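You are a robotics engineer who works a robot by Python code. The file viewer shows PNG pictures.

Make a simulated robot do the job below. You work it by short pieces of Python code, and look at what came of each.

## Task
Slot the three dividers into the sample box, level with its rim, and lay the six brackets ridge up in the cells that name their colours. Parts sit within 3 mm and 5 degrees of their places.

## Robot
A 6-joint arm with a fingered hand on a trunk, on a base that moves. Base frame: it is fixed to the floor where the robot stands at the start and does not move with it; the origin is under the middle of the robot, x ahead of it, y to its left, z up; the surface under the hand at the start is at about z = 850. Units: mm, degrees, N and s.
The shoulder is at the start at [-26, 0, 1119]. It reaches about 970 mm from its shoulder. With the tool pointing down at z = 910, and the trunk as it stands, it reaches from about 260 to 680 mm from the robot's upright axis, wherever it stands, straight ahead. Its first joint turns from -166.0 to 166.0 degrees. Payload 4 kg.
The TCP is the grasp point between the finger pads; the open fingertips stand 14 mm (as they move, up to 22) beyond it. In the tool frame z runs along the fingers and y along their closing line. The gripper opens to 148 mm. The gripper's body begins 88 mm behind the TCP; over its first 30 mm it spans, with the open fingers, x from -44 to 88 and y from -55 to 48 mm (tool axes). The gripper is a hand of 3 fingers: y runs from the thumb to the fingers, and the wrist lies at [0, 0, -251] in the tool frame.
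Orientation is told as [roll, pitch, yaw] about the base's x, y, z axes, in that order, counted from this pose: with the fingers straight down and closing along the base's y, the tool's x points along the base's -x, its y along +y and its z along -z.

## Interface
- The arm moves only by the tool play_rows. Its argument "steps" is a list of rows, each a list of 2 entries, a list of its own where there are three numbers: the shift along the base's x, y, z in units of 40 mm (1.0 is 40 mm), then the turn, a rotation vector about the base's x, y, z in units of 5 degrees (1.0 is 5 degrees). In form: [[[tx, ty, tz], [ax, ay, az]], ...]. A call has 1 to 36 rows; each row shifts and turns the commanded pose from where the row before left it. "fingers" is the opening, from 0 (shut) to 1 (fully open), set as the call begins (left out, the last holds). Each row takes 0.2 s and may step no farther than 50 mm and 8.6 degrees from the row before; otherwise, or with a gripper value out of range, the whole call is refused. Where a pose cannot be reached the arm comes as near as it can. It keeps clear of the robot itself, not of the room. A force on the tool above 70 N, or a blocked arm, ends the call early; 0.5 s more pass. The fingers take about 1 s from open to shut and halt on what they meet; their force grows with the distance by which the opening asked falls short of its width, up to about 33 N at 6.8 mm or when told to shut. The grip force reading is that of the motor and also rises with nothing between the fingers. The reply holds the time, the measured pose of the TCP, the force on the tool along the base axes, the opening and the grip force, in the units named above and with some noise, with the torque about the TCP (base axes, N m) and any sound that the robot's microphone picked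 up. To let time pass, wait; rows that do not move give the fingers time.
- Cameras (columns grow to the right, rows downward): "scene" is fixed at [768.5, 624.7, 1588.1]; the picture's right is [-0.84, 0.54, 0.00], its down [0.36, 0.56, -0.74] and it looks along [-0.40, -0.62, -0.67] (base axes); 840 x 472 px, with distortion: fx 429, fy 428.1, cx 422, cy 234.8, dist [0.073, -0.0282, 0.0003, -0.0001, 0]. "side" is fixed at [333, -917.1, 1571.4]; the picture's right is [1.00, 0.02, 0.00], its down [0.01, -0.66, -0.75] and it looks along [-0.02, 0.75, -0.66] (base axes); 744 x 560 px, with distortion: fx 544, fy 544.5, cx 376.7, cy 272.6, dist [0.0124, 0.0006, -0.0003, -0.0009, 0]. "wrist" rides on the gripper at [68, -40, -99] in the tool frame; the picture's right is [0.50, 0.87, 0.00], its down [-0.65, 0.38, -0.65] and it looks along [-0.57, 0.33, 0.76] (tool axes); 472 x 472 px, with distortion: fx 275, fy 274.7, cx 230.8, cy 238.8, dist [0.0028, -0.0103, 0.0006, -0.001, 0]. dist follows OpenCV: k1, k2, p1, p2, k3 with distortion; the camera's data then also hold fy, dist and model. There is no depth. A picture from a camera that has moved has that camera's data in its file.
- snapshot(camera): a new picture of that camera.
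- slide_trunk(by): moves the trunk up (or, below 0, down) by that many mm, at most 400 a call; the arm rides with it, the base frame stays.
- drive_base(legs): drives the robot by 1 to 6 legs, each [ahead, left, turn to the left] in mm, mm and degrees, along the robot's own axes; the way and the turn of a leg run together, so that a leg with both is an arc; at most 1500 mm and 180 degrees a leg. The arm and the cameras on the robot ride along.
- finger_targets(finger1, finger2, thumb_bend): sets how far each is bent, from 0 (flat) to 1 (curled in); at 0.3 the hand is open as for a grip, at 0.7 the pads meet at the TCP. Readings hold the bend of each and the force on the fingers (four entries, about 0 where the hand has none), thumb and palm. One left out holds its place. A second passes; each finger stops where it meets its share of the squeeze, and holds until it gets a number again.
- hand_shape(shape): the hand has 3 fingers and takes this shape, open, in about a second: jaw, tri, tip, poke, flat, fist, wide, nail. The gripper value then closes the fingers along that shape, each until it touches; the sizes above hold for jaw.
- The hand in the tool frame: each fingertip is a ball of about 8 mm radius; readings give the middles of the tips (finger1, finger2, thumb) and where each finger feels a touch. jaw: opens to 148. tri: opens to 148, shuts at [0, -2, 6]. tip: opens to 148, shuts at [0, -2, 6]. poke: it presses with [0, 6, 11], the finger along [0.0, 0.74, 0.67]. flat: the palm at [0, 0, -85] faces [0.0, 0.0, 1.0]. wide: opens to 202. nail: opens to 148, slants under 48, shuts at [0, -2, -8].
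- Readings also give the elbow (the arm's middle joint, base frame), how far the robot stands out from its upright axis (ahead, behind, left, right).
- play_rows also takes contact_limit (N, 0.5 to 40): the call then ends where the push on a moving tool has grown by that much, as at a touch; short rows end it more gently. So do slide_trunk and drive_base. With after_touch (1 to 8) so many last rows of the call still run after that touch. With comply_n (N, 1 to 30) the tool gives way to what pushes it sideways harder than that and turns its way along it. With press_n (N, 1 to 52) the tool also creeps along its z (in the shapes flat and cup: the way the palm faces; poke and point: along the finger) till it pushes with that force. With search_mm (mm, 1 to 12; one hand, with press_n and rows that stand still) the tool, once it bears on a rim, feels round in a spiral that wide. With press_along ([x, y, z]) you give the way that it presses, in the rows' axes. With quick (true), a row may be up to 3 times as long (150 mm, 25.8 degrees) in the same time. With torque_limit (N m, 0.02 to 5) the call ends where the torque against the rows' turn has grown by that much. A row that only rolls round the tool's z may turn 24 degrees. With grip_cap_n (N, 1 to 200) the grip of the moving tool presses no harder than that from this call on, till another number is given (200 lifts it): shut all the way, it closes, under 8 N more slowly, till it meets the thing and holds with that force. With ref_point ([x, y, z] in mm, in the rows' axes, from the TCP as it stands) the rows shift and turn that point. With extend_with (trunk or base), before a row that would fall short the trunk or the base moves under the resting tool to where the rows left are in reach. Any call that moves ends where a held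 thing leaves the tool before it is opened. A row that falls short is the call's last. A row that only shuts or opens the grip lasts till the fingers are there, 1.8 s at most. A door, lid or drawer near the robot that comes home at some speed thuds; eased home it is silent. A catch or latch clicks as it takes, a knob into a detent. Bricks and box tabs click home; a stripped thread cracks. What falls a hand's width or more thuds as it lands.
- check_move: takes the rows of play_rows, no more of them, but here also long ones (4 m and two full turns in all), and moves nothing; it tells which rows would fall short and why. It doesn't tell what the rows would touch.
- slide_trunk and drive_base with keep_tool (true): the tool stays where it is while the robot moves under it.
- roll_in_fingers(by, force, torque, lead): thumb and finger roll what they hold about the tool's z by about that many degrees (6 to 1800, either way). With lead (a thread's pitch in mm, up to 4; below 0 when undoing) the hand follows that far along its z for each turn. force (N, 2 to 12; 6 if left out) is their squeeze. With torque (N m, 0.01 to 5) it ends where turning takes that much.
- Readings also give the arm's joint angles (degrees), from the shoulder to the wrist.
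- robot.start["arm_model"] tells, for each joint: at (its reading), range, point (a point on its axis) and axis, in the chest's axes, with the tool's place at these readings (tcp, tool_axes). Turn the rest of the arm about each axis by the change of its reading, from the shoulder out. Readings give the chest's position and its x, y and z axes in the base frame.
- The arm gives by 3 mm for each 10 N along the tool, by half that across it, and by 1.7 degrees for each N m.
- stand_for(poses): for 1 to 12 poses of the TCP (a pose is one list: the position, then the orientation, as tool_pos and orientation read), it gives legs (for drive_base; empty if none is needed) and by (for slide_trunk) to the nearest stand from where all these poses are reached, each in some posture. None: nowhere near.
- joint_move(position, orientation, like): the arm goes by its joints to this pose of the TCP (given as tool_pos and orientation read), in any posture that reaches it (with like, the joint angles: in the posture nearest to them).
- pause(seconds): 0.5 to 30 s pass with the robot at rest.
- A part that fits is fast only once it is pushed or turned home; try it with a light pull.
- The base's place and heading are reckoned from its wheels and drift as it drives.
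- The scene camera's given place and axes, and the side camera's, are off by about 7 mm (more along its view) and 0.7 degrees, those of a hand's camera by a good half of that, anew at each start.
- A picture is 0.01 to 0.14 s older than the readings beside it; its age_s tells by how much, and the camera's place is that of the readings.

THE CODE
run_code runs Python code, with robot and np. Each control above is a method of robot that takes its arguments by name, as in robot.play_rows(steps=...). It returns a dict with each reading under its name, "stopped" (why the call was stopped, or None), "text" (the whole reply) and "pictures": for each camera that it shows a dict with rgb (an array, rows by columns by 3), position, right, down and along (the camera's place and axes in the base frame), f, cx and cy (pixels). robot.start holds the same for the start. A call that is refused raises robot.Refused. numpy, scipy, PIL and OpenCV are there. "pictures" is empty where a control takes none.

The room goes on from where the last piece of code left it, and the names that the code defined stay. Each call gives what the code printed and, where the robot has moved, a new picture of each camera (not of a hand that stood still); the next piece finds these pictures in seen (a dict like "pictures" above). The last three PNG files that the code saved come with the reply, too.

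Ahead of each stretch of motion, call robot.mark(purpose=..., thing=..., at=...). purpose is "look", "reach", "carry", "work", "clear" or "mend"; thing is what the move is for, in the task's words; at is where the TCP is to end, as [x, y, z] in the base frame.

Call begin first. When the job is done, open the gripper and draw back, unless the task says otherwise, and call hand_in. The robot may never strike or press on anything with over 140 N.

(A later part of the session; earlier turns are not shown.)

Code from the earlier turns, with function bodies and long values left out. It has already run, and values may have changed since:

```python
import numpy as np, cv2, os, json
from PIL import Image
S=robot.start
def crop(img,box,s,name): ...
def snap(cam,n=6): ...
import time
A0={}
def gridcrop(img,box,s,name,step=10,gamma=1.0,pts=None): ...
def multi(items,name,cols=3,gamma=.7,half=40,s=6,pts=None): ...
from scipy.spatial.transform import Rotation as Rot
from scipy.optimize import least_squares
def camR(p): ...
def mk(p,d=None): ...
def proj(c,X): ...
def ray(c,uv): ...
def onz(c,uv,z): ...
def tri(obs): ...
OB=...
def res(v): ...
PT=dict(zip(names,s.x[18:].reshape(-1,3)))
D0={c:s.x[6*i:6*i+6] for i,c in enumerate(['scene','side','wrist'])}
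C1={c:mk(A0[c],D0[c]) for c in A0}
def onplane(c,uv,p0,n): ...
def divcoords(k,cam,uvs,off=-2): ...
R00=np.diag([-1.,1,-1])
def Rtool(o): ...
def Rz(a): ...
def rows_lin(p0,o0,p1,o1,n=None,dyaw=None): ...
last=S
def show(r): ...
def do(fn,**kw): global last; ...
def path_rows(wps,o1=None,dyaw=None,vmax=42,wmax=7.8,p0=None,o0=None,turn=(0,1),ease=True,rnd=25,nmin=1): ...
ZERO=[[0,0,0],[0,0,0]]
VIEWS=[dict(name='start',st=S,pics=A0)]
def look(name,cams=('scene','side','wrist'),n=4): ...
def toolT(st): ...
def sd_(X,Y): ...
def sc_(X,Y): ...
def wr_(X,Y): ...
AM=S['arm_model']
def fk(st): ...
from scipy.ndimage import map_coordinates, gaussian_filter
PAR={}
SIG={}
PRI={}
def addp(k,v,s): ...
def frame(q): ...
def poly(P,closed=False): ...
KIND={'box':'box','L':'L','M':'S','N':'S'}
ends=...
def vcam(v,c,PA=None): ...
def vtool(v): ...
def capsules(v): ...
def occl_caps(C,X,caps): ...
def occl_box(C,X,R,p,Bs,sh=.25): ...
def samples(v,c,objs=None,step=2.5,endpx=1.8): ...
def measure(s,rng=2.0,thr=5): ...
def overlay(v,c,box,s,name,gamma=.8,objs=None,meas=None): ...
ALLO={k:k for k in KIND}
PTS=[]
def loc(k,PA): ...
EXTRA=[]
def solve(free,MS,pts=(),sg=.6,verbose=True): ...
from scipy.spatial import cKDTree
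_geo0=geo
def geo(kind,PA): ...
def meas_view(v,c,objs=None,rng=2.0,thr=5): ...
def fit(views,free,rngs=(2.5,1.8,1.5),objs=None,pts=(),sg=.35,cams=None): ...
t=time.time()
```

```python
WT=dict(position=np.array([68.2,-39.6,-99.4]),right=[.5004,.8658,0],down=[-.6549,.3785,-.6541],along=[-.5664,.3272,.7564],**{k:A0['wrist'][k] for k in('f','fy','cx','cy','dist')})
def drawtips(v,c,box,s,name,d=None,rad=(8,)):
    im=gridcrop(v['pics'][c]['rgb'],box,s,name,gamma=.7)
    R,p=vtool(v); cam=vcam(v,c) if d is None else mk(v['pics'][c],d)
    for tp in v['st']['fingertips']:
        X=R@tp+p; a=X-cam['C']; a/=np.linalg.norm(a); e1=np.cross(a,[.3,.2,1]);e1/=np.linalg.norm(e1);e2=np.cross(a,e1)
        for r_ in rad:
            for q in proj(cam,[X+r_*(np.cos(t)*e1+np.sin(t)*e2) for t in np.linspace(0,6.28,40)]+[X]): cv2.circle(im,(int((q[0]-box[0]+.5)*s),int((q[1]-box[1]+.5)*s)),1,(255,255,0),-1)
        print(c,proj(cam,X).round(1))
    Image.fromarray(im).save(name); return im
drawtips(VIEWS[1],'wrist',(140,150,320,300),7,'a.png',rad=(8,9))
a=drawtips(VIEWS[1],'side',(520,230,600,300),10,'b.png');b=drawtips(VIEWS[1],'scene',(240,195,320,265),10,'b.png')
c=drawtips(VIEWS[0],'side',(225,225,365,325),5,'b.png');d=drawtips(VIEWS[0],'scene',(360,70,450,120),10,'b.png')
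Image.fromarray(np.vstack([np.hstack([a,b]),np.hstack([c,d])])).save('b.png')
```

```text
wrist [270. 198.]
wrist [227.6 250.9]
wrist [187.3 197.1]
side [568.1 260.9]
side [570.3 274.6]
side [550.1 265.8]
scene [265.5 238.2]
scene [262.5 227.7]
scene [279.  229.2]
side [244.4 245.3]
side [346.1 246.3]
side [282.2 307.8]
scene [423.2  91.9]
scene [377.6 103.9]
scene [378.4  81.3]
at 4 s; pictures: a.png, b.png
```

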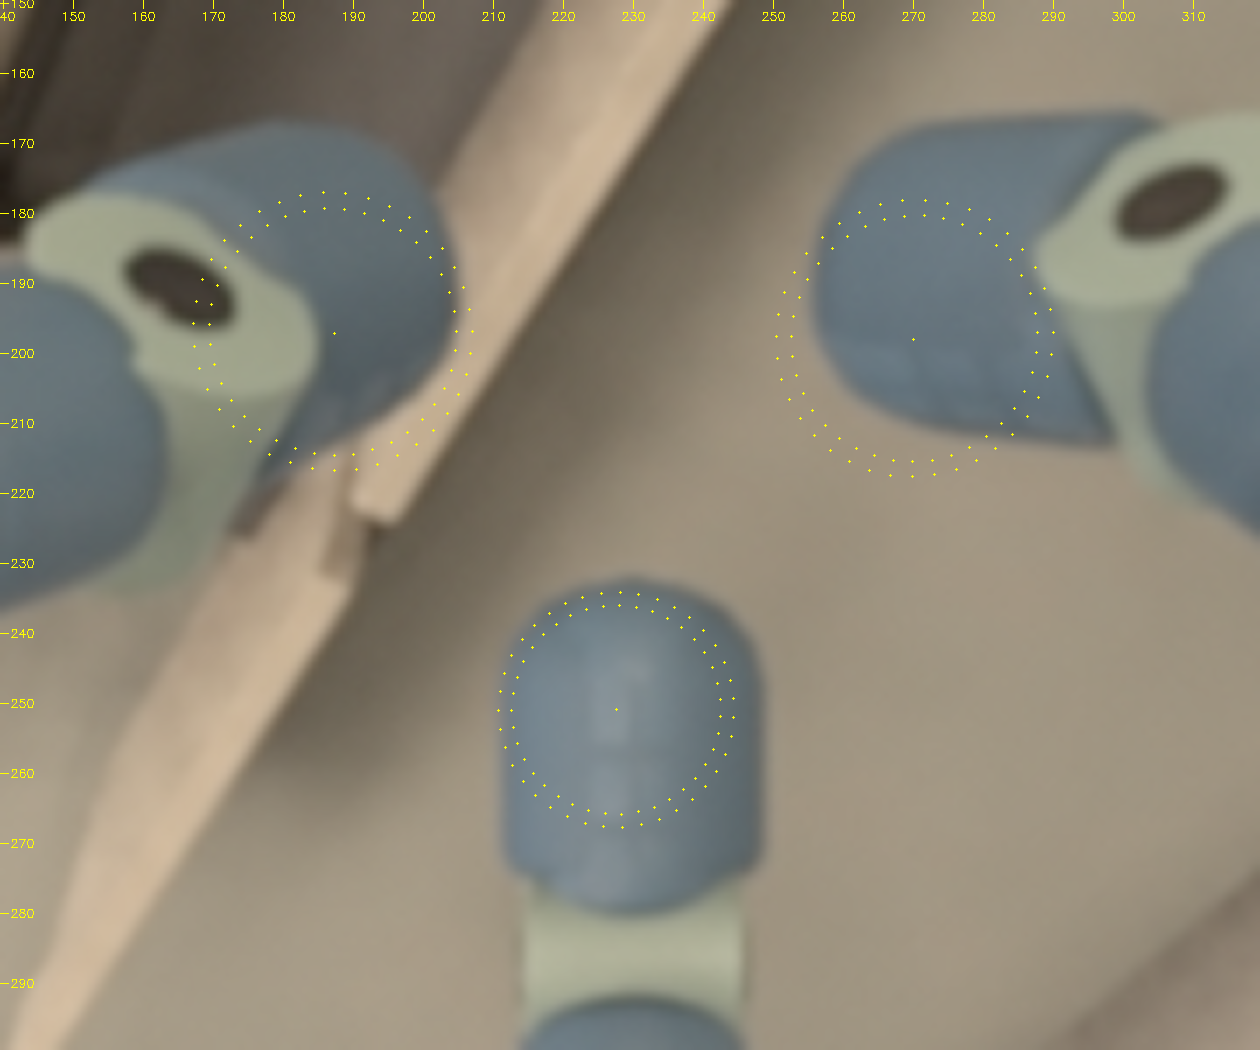

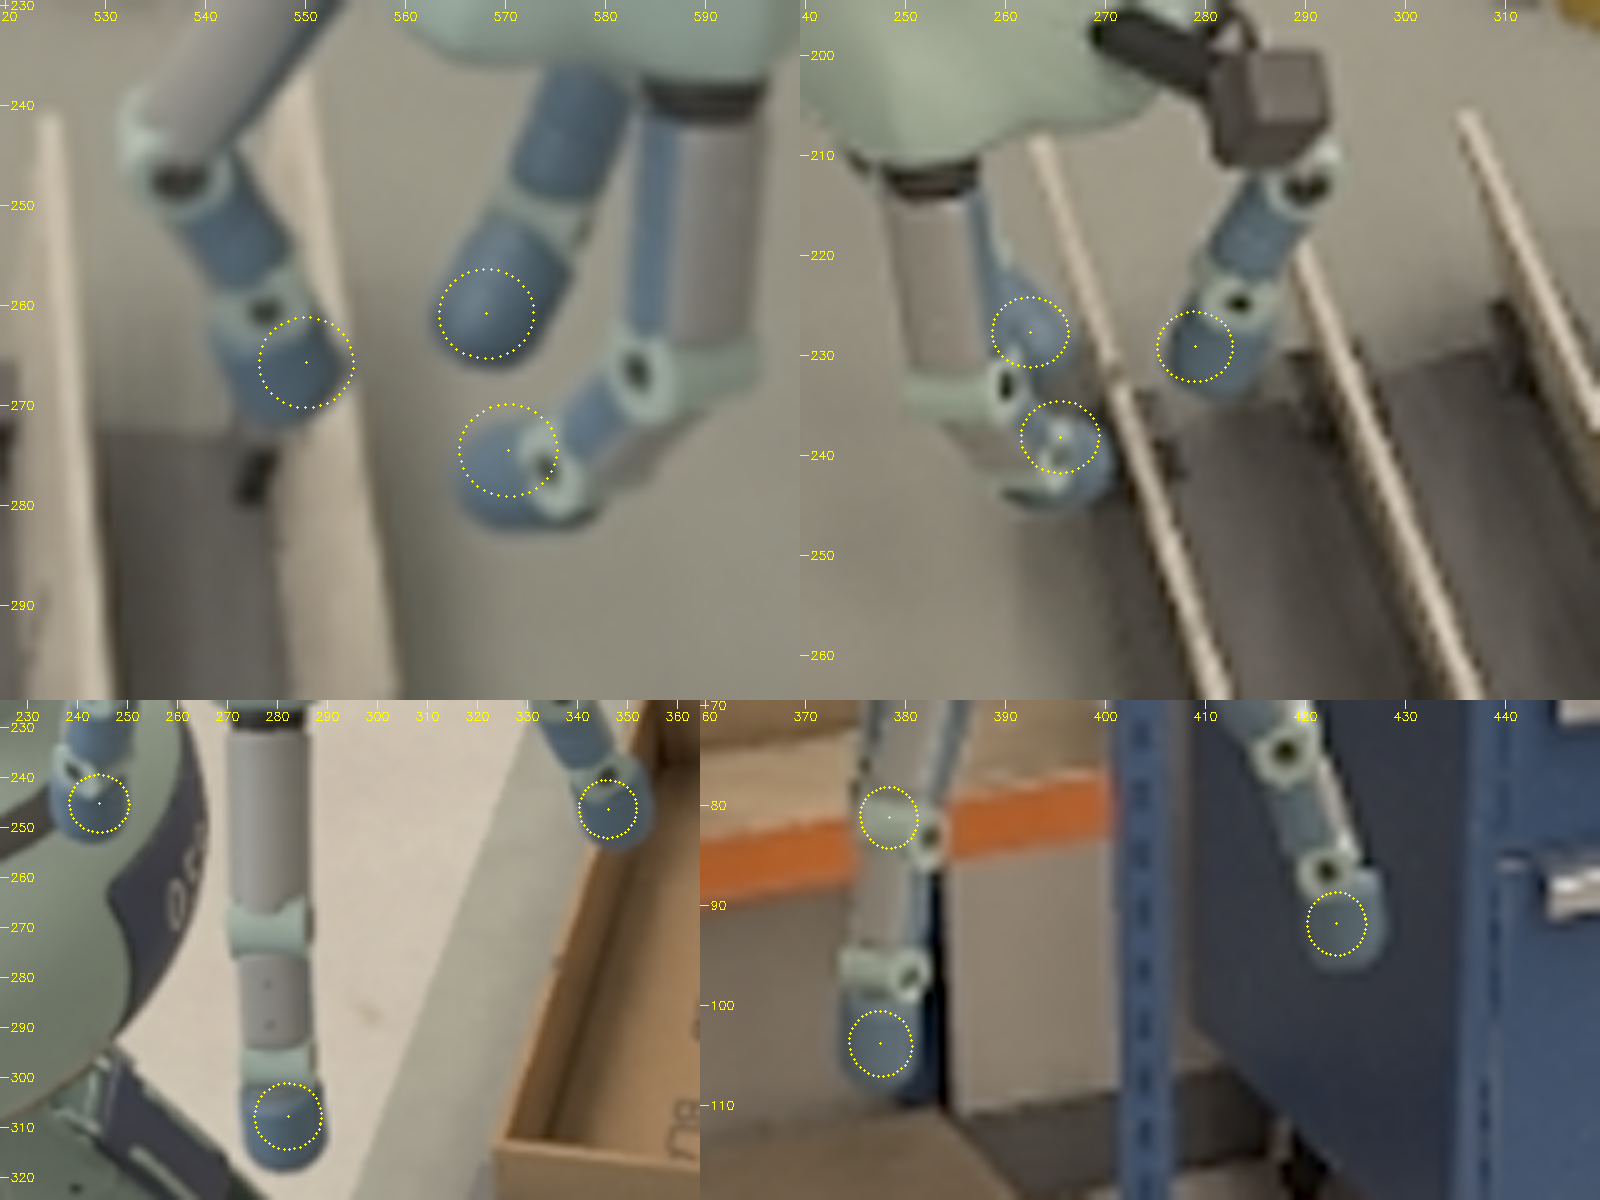

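```python
def sym(PA):
    c=mk(WT,PA['cam_wrist'])
    return (proj(c,[[-19.2,11.09,6.3],[-70.7,40.82,6.3],[9.6,-5.54,6.3],[-45,25.98,-45]])[:,0]-[230.2,229.8,230.3,230.0])/.4
EXTRA.append(sym)
MS=fit(VIEWS,list(PAR),rngs=(1.5,),pts=PTS)
def eul(R): return Rot.from_matrix(R@R00.T).as_euler('xyz',degrees=True)
def cur():
    w=robot.snapshot(camera='wrist')['pictures']['wrist']; R,p=vtool(dict(pics=dict(wrist=w))); return p,eul(R)
def go(wps,o1=None,fingers=None,extra=0,kw={},**k):
    p,o=cur(); rows=path_rows(wps,o1,p0=p,o0=o,**k)+[ZERO]*extra
    a=dict(steps=rows,**kw)
    if fingers is not None: a['fingers']=fingers
    r=do(robot.play_rows,**a); p,o=cur(); print('now',p.round(2),o.round(2),'err',(p-wps[-1]).round(2),'rows',len(rows)); return r
print(cur())
psi=PAR['L'][5]-90
tgt=PAR['L'][:3]+Rtool([0,0,psi])@np.array([0,3.3,0]); tgt[2]=PAR['L'][2]-8
robot.mark(purpose='reach',thing='long divider',at=tgt.tolist())
r=go([tgt],[0,0,psi],vmax=18)
```

```text
cam_scene [1.47, 1.78, 3.37, -0.47, -0.68, 0.48] +- [2.22, 1.75, 2.23, 0.05, 0.08, 0.08]
cam_side [0.46, 3.53, 9.44, -0.2, 0.0, -0.24] +- [1.18, 1.58, 1.91, 0.03, 0.08, 0.07]
cam_wrist [-0.0, 2.05, -1.27, -0.25, -0.19, 0.13] +- [0.23, 1.43, 1.65, 0.04, 0.08, 0.08]
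bd [110.46, 143.32, 4.54, 47.2, 2.98, 14.96, 1.09, 2.5] +- [0.21, 0.33, 0.12, 0.16, 0.45, 0.86, 0.74, 1.5]
dd [148.31, 138.53, 115.31, 105.21, 14.11, 47.54, 4.1, 2.86, 1.54, 3.46] +- [0.45, 0.55, 0.41, 0.56, 0.43, 0.28, 0.04, 0.1, 0.15, 1.28]
kd [41.18, 48.65, 21.12, 24.58, 9.29, 19.5] +- [0.1, 0.1, 0.13, 0.33, 0.07, 0.13]
box [355.55, -131.98, 898.28, 0.01, -0.0, -7.92] +- [0.82, 0.53, 2.02, 0.02, 0.02, 0.1]
L [643.23, -172.57, 899.36, 0.0, -0.03, -7.93] +- [0.52, 0.68, 2.03, 0.03, 0.15, 0.1]
M [593.62, -165.59, 899.39, -0.0, -0.08, -7.95] +- [0.56, 0.76, 2.03, 0.03, 0.1, 0.11]
N [544.06, -158.85, 899.34, 0.0, 0.05, -7.91] +- [0.6, 0.62, 2.03, 0.03, 0.14, 0.11]
K1 [263.79, -508.35, 846.85, -0.0, 0.01, -27.39] +- [0.63, 0.59, 2.04, 0.03, 0.03, 0.18]
G1 [429.52, -388.85, 846.83, -0.0, -0.0, 87.36] +- [0.52, 0.37, 2.04, 0.03, 0.03, 0.29]
G2 [619.84, -481.89, 846.85, -0.0, 0.01, -16.16] +- [0.5, 0.5, 2.04, 0.03, 0.03, 0.26]
K2 [667.47, 109.27, 846.87, -0.01, -0.0, -50.02] +- [0.9, 1.16, 2.04, 0.03, 0.03, 0.37]
R1 [603.68, 296.1, 846.83, -0.0, 0.0, 59.9] +- [1.21, 1.39, 2.04, 0.03, 0.03, 0.35]
R2 [433.65, 265.88, 846.85, 0.0, -0.0, 9.58] +- [1.32, 1.2, 2.04, 0.03, 0.03, 0.43]
n_start [0.09, -0.03, -0.06, -0.03, 0.01, -0.01] +- [0.39, 0.36, 0.38, 0.04, 0.04, 0.04]
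n_preL [0.08, 0.09, 0.04, 0.03, -0.02, 0.01] +- [0.39, 0.36, 0.37, 0.04, 0.04, 0.04]
kd2 [39.74, 39.14] +- [0.24, 0.29]
{('start', 'scene'): (691, 0.1), ('start', 'side'): (970, 0.14), ('start', 'wrist'): (735, 0.16), ('preL', 'wrist'): (819, 0.11)}
(array([ 647.69354299, -174.22143568,  943.16702724]), array([ -0.12513792,  -0.2956832 , -97.79963604]))
{'stopped': None, 'time_s': 4.8, 'tool_pos': [647.8, -171.1, 895.0], 'orientation': [0.2, 0.2, -97.9], 'contact_force': [-0.1, 0.2, -0.2], 'ft_torque': [-0.01, -0.01, 0.0], 'grip_width': 29.6, 'finger_force': 0.0, 'bend': [0.62, 0.62, 0.62], 'finger forces': [0.1, 0.0, 0.0, 0.1, 0.0, 0.0], 'fingertips': [[18.6, 11.2, 6.4], [-19.7, 10.7, 6.0], [-0.1, -21.8, 6.5]], 'joint angles': [14.5, 58.7, 0.0, 44.7, 2.4, 68.8, -7.5], "joints allow a turn about the tool's z of": [180.0, -160.0], 'robot x, y, heading': [-0.8, -1.6, -0.1], 'chest position': [-56.3, 1.0, 1124.3]}
now [ 646.88 -170.64  893.87] [  0.19   0.22 -97.86] err [0.38 2.39 2.51] rows 3
at 5 s; pictures: scene, wrist, side
```

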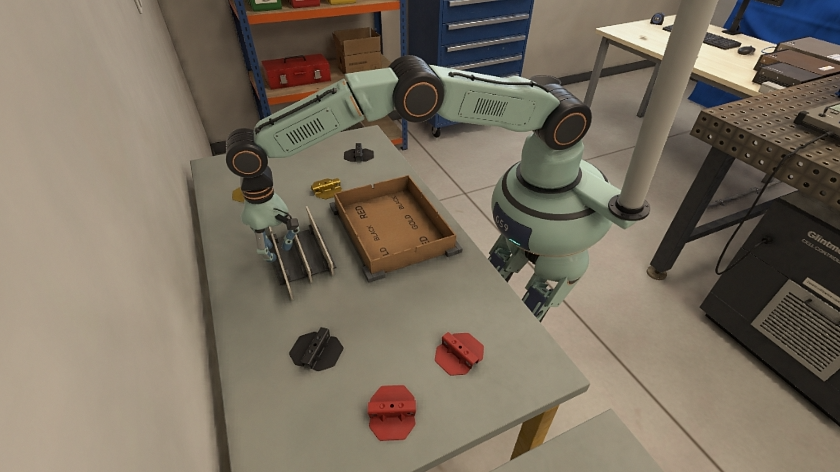

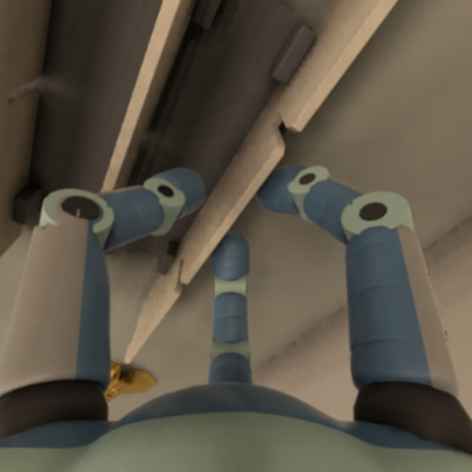

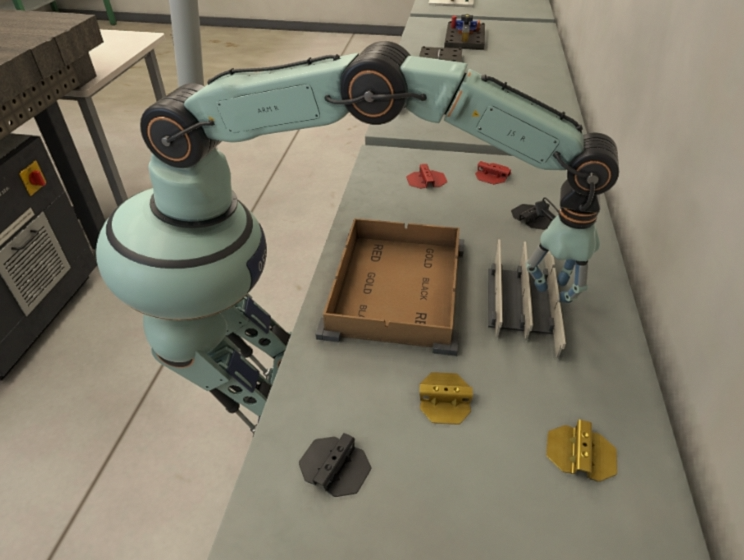

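```python
def look(name,cams=('scene','side','wrist'),n=4,objs=None,ns=.4):
    v=dict(name=name,st=last,pics={c:snap(c,n)[0] for c in cams},objs=dict(OBJS if objs is None else objs)); VIEWS.append(v)
    addp('n_'+name,np.zeros(6),[ns,ns,ns,ns/8,ns/8,ns/8]); return v
OBJS=dict(ALLO)
v=look('atL',('wrist',),ns=2)
MS=fit([v],['n_atL'],rngs=(5,3,2,1.5))
print(fk(last)[0], (camR(v['pics']['wrist']).T@PAR['n_atL'][:3]).round(2))
overlay(v,'wrist',(0,0,420,420),3.3,'a.png');
```

```text
n_atL [-0.61, 1.03, 0.05, 0.1, -0.06, 0.08] +- [0.09, 0.09, 0.07, 0.04, 0.03, 0.03]
{('atL', 'wrist'): (752, 0.13)}
[ 647.21580293 -169.44513716  895.89978488] [-0.26 -0.98  0.64]
at 5 s; pictures: a.png
```

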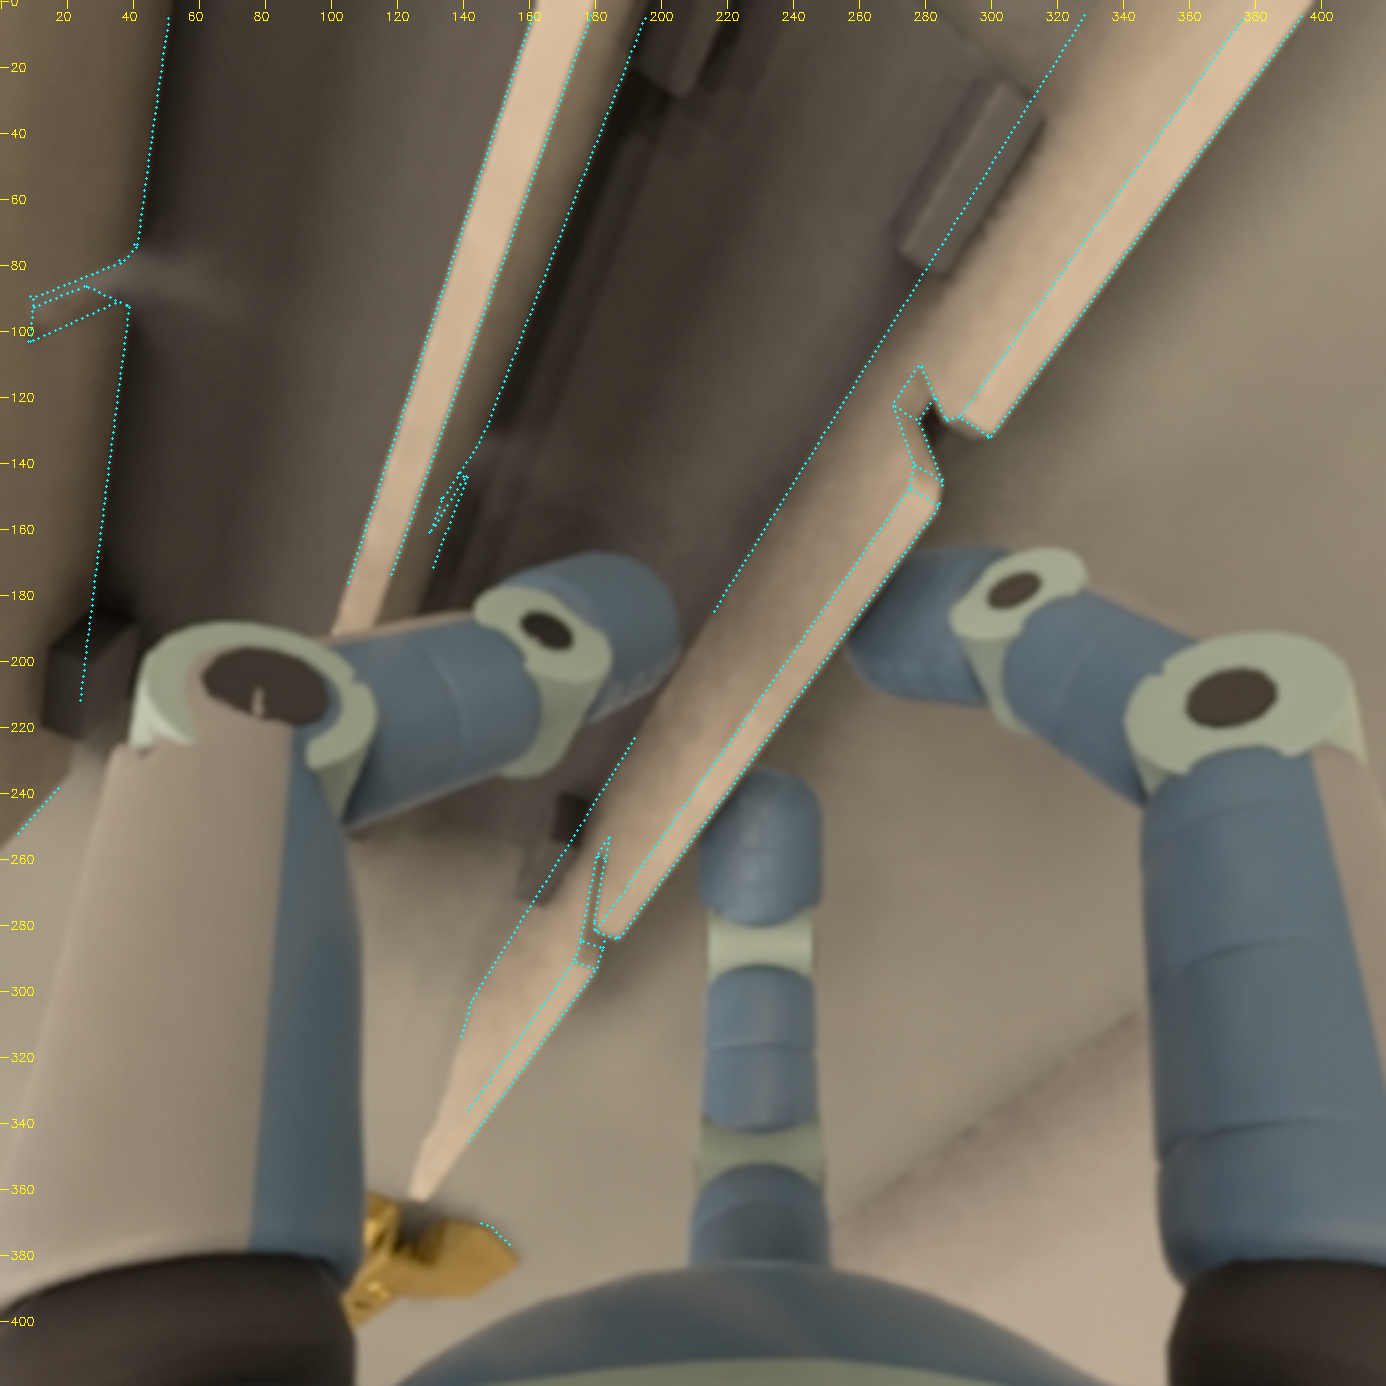

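```python
r=do(robot.play_rows,steps=[ZERO],fingers=0.0,grip_cap_n=20)
print(r['text']); print(cur())
v=look('gripL',('wrist',),ns=2)
overlay(v,'wrist',(0,0,420,420),3.3,'a.png');
```

```text
{'stopped': None, 'time_s': 6.7, 'tool_pos': [648.6, -170.8, 894.7], 'orientation': [0.2, 0.2, -97.9], 'contact_force': [-0.4, -0.3, 0.3], 'mean force': [-0.01, -0.06, 0.16], 'ft_torque': [0.02, 0.01, 0.0], 'grip_width': 4.3, 'finger_force': 20.1, 'bend': [0.71, 0.71, 0.68], 'finger forces': [0.0, 0.0, 0.1, 0.1, 18.5, 0.0], 'fingertips': [[4.8, 4.4, 5.3], [-5.1, 3.6, 5.2], [-0.2, -10.4, 5.2]], 'touch': [None, None, [-0.2, -6.2, 5.4]], 'joint angles': [14.5, 58.7, 0.0, 44.8, 2.4, 68.7, -7.5], "joints allow a turn about the tool's z of": [180.0, -160.0], 'robot x, y, heading': [-0.8, -1.6, -0.1], 'chest position': [-56.3, 1.0, 1124.2]}
time_s: 6.7
tool_pos: [648.6, -170.8, 894.7]
orientation: [0.2, 0.2, -97.9]
contact_force: [-0.4, -0.3, 0.3]
mean force: [-0.01, -0.06, 0.16]
ft_torque: [0.02, 0.01, 0.0]
grip_width: 4.3
finger_force: 20.1
shape: jaw
bend: [0.71, 0.71, 0.68]
finger forces: [0.0, 0.0, 0.1, 0.1, 18.5, 0.0]
fingertips: [[4.8, 4.4, 5.3], [-5.1, 3.6, 5.2], [-0.2, -10.4, 5.2]]
touch: [-, -, [-0.2, -6.2, 5.4]]
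joint angles: [14.5, 58.7, 0.0, 44.8, 2.4, 68.7, -7.5]
elbow: [320.2, -85.3, 1232.7]
joints allow a turn about the tool's z of: [180.0, -160.0]
trunk travel left (down, up): [-269.0, 47.0]
robot x, y, heading: [-0.8, -1.6, -0.1]
stands out: [697.0, 282.0, 356.0, 260.0]
chest position: [-56.3, 1.0, 1124.2]
chest axes: [[0.9904, 0.0, -0.1379], [0.0, 1.0, 0.0], [0.1379, 0.0, 0.9904]]
(array([ 647.55013793, -170.41292805,  894.25297215]), array([  0.14266477,   0.37644266, -97.76950579]))
at 7 s; pictures: scene, wrist, side, a.png
```

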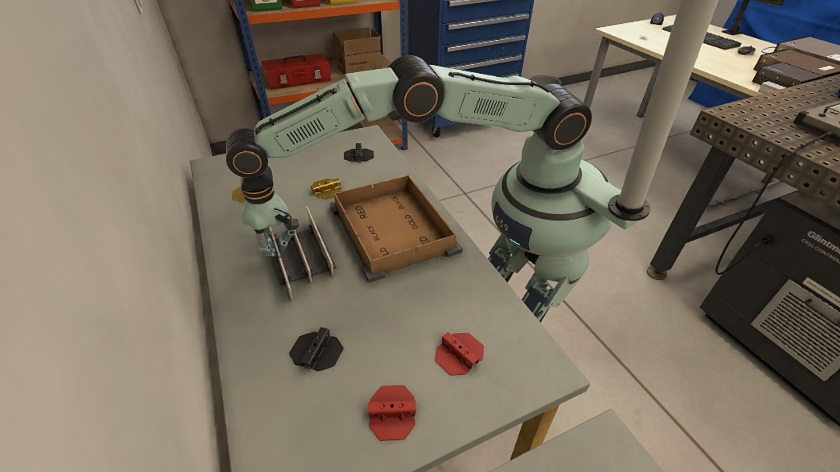

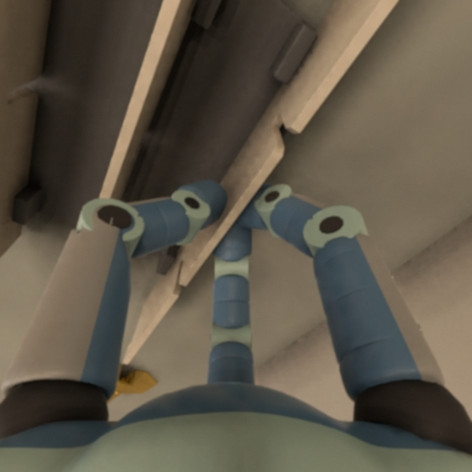

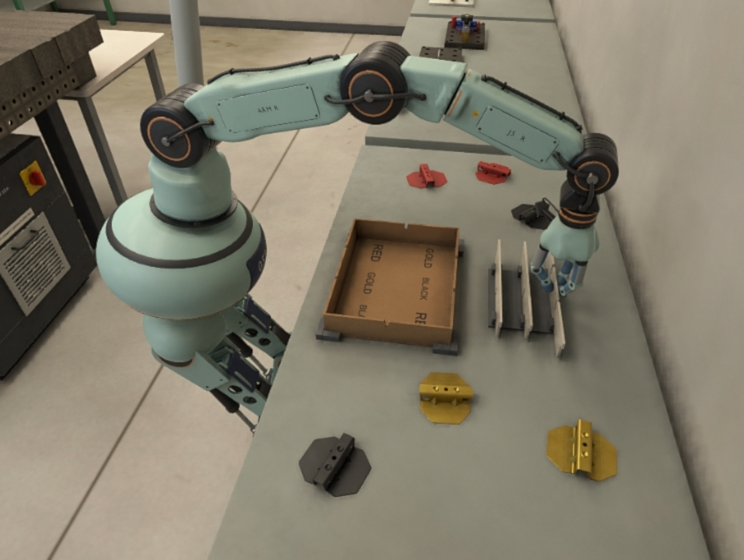

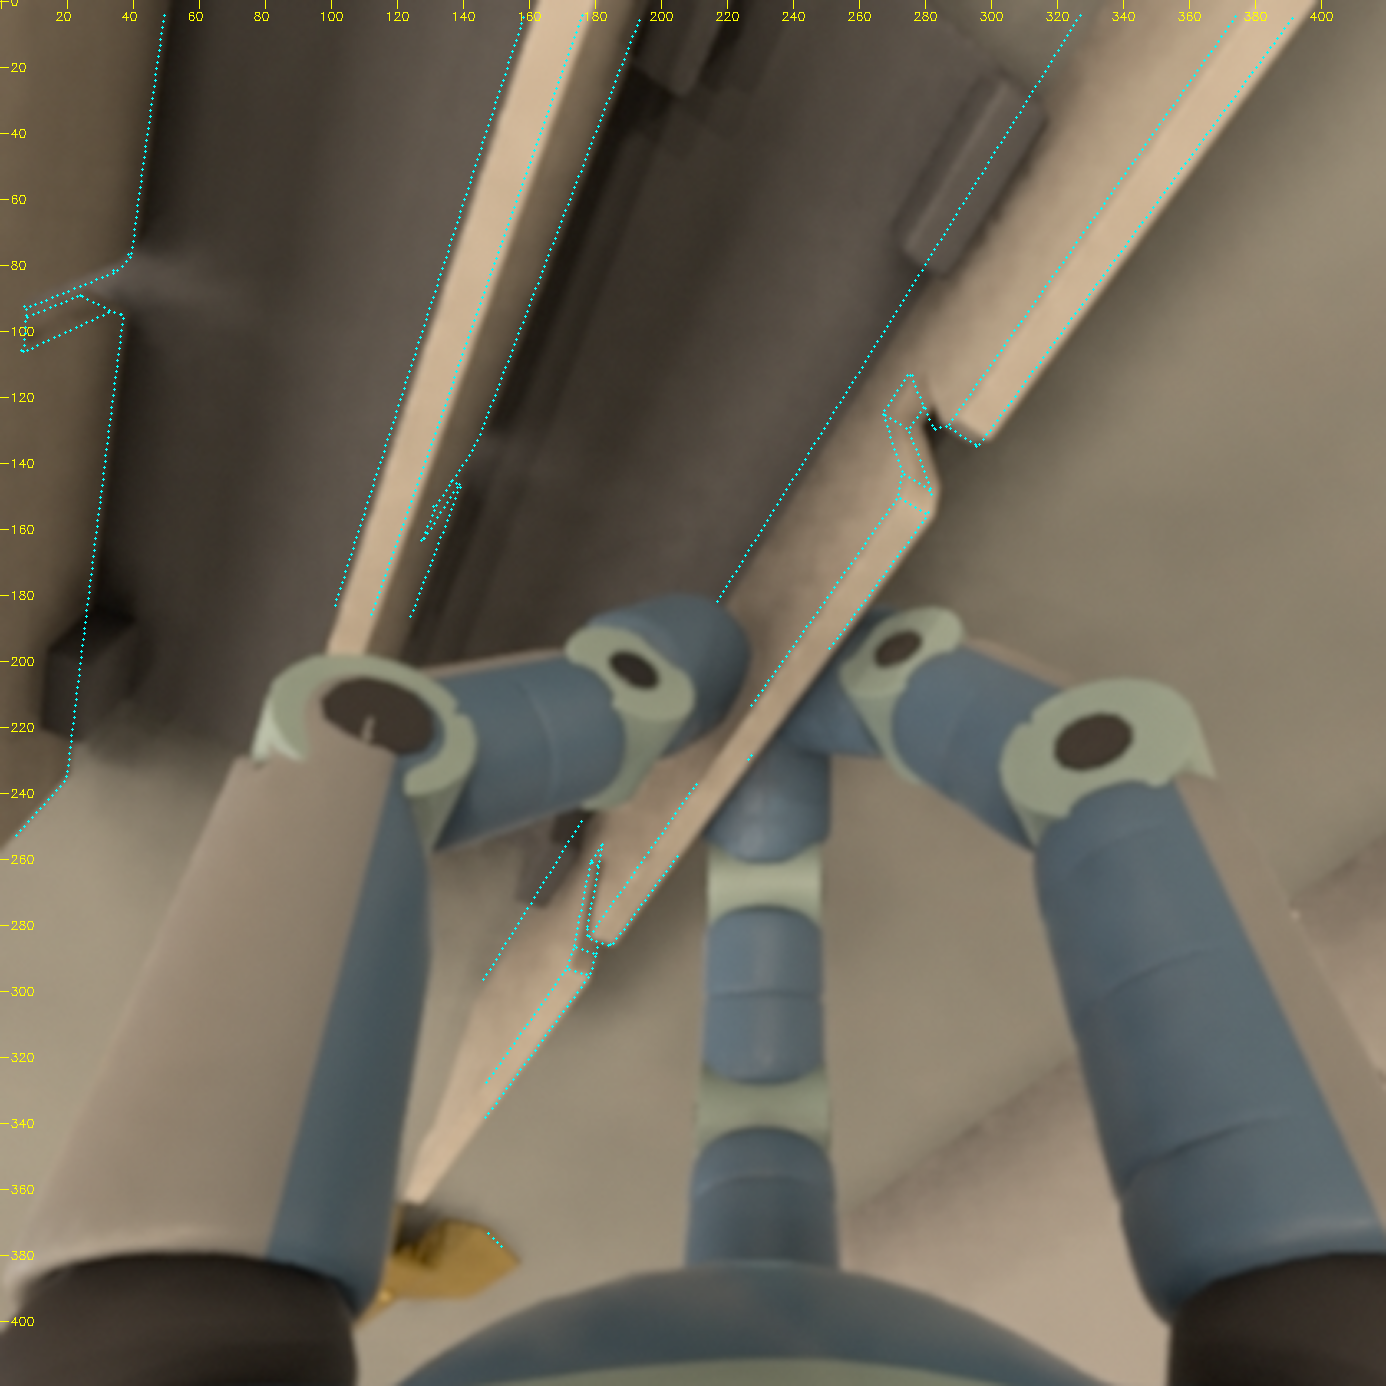

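```python
for v in VIEWS: SIG['n_'+v['name']][:]=[.6,.6,.6,.08,.08,.08]
v=VIEWS[-1]; addp('L_g',PAR['L'],[3,3,3,1,3,1]); v['objs']['L']='L_g'; PAR['n_gripL']=PAR['n_atL']+[-.6,0,0,0,0,0]
fit([v],['n_gripL'],rngs=(5,3),objs=['M','N','G2']); fit([v],['L_g'],rngs=(4,2),objs=['L'])
MS=fit(VIEWS,list(PAR),rngs=(1.5,),pts=PTS)
def truetool(v):
    c=vcam(v,'wrist'); ct=mk(WT,PAR['cam_wrist'])
    R=c['R'].T@ct['R']; return R,c['C']-R@ct['C']
def inhand(v,pk):
    R,p=truetool(v); Ro,po=frame(PAR[pk]); return R.T@Ro,R.T@(po-p)
def tool_for(H,q):
    Ro,po=frame(np.array(q,float)); R=Ro@H[0].T; return po-R@H[1],eul(R)
H=inhand(v,'L_g'); print(H[0].round(4),H[1].round(2))
q=PAR['box'].copy(); q[2]+=47.6+9; q[3:5]=0
print(tool_for(H,q), truetool(v)[1], eul(truetool(v)[0]))
```

```text
n_gripL [-1.4, 0.5, 0.65, 0.12, -0.06, 0.05] +- [0.13, 0.22, 0.21, 0.07, 0.04, 0.05]
{('gripL', 'wrist'): (337, 0.15)}
L_g [642.52, -172.71, 900.57, 0.54, -1.89, -7.85] +- [0.12, 0.1, 0.32, 0.28, 0.13, 0.1]
{('gripL', 'wrist'): (373, 0.09)}
cam_scene [1.15, 2.29, 2.74, -0.45, -0.68, 0.47] +- [2.17, 1.59, 2.21, 0.05, 0.08, 0.08]
cam_side [0.91, 3.59, 9.31, -0.19, 0.0, -0.25] +- [1.28, 1.38, 1.86, 0.04, 0.08, 0.07]
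cam_wrist [-0.04, 2.09, -0.58, -0.18, -0.21, 0.13] +- [0.25, 1.24, 1.44, 0.06, 0.09, 0.09]
bd [110.54, 143.38, 4.55, 47.1, 3.01, 15.0, 1.15, 2.5] +- [0.22, 0.33, 0.12, 0.13, 0.44, 3.0, 0.73, 1.5]
dd [148.42, 138.6, 115.27, 104.7, 14.21, 47.75, 4.05, 2.83, 1.73, 3.95] +- [0.45, 0.54, 0.36, 0.35, 0.42, 0.24, 0.02, 0.03, 0.06, 0.32]
kd [41.2, 48.69, 21.12, 24.56, 9.31, 19.55] +- [0.1, 0.1, 0.13, 0.33, 0.07, 0.13]
box [356.03, -131.7, 897.67, 0.01, 0.0, -7.93] +- [0.82, 0.6, 1.69, 0.02, 0.02, 0.1]
L [643.9, -172.32, 898.73, 0.0, -0.11, -7.92] +- [0.49, 0.7, 1.69, 0.03, 0.13, 0.1]
M [594.23, -165.56, 898.75, -0.0, -0.12, -7.96] +- [0.52, 0.74, 1.69, 0.03, 0.09, 0.11]
N [544.71, -158.57, 898.72, 0.0, 0.12, -7.92] +- [0.58, 0.65, 1.69, 0.03, 0.13, 0.11]
K1 [264.14, -508.27, 846.17, -0.0, 0.01, -27.4] +- [0.74, 0.65, 1.7, 0.03, 0.03, 0.18]
G1 [430.02, -388.72, 846.15, -0.0, -0.0, 87.35] +- [0.57, 0.45, 1.7, 0.03, 0.03, 0.29]
G2 [620.49, -481.87, 846.18, -0.0, 0.01, -16.14] +- [0.52, 0.56, 1.7, 0.03, 0.03, 0.26]
K2 [668.17, 109.55, 846.19, -0.01, -0.0, -50.03] +- [0.85, 1.18, 1.7, 0.03, 0.03, 0.37]
R1 [604.35, 296.52, 846.15, -0.0, 0.0, 59.9] +- [1.16, 1.42, 1.7, 0.03, 0.03, 0.35]
R2 [434.2, 266.32, 846.17, 0.0, -0.0, 9.57] +- [1.27, 1.26, 1.7, 0.03, 0.03, 0.43]
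n_start [0.2, -0.03, -0.18, -0.11, 0.04, -0.02] +- [0.56, 0.49, 0.54, 0.06, 0.06, 0.06]
n_preL [0.74, -0.38, -0.23, -0.02, -0.03, 0.0] +- [0.36, 0.35, 0.34, 0.05, 0.05, 0.05]
kd2 [39.8, 39.14] +- [0.24, 0.29]
n_atL [0.15, 0.55, -0.14, 0.04, -0.03, 0.07] +- [0.35, 0.34, 0.35, 0.05, 0.05, 0.05]
n_gripL [-0.71, 0.0, 0.53, 0.07, -0.01, -0.03] +- [0.35, 0.37, 0.38, 0.07, 0.05, 0.06]
L_g [642.92, -172.38, 900.38, 0.83, -2.02, -7.83] +- [0.5, 0.72, 1.7, 0.28, 0.17, 0.14]
{('start', 'scene'): (691, 0.11), ('start', 'side'): (975, 0.14), ('start', 'wrist'): (739, 0.16), ('preL', 'wrist'): (817, 0.12), ('atL', 'wrist'): (753, 0.11), ('gripL', 'wrist'): (703, 0.08)}
[[-6.000e-04  1.000e+00 -8.700e-03]
 [ 9.995e-01  4.000e-04 -3.170e-02]
 [-3.170e-02 -8.800e-03 -9.995e-01]] [-1.79 -3.95 -6.46]
(array([ 359.97889299, -130.50112822,  947.67547394]), array([ -1.81543946,  -0.50049958, -97.89508869])) [ 647.10496309 -171.10760367  893.94701352] [  0.20394441   0.32722377 -97.7805536 ]
at 7 s; pictures: none, as the robot has not moved
```

```python
def go(wps,o1=None,fingers=None,extra=0,kw={},frm=None,**k):
    if frm is None:
        p,o=cur(); p=(p+np.array(last['tool_pos']))/2; o=(o+np.array(last['orientation']))/2
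    else: p,o=frm
    rows=path_rows(wps,o1,p0=p,o0=o,**k)+[ZERO]*extra
    a=dict(steps=rows,**kw)
    if fingers is not None: a['fingers']=fingers
    r=do(robot.play_rows,**a); p,o=cur(); print('now',p.round(2),o.round(2),'err',(p-wps[-1]).round(2),'rows',len(rows)); return r
def pose(v): R,p=truetool(v); return p,eul(R)
p0,o0=pose(VIEWS[-1]); pt,ot=tool_for(H,q); ot[1]=0
robot.mark(purpose='carry',thing='long divider',at=(pt-[0,0,56.6]).tolist())
r=go([p0+[0,0,78],pt+[0,0,24],pt],ot,frm=(p0,o0),turn=(.15,.9),vmax=38,rnd=22,extra=2)
addp('L_h',q,[5,5,5,3,3,3]); OBJS['L']='L_h'
v=look('hoverL',ns=.6)
R,p=truetool(v); Ro=R@H[0]; PAR['L_h']=np.r_[p+R@H[1],Rot.from_matrix(Ro).as_euler('xyz',degrees=True)]; PRI['L_h']=PAR['L_h'].copy(); print(PAR['L_h'])
overlay(v,'wrist',(0,0,420,420),3.3,'a.png'); overlay(v,'side',(310,180,480,365),7,'b.png');overlay(v,'scene',(320,145,475,290),8,'c.png');
```

```text
{'stopped': None, 'time_s': 9.7, 'tool_pos': [360.2, -130.0, 946.3], 'orientation': [-1.9, 0.0, -98.1], 'contact_force': [1.1, 0.4, 0.9], 'mean force': [-0.06, 0.2, -0.26], 'ft_torque': [0.0, 0.0, 0.02], 'grip_width': 4.4, 'finger_force': 19.5, 'bend': [0.71, 0.71, 0.68], 'finger forces': [0.1, 0.0, 0.0, 0.1, 17.6, 0.0], 'fingertips': [[4.8, 4.4, 5.3], [-5.1, 3.6, 5.2], [-0.2, -10.4, 5.2]], 'touch': [None, None, [-0.5, -5.3, 4.4]], 'joint angles': [19.1, 14.8, 0.0, 120.9, 3.5, 38.7, -13.5], "joints allow a turn about the tool's z of": [180.0, -160.0], 'robot x, y, heading': [-0.8, -1.6, -0.1], 'chest position': [-56.4, 1.0, 1124.2]}
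now [ 359.19 -130.01  946.66] [-1.810e+00 -6.000e-02 -9.823e+01] err [-0.79  0.49 -1.01] rows 14
[ 3.55225793e+02 -1.31239409e+02  9.53244702e+02  4.42389433e-01
 -1.79534499e-04 -8.26150669e+00]
at 10 s; pictures: scene, wrist, side, a.png, b.png, c.png
```

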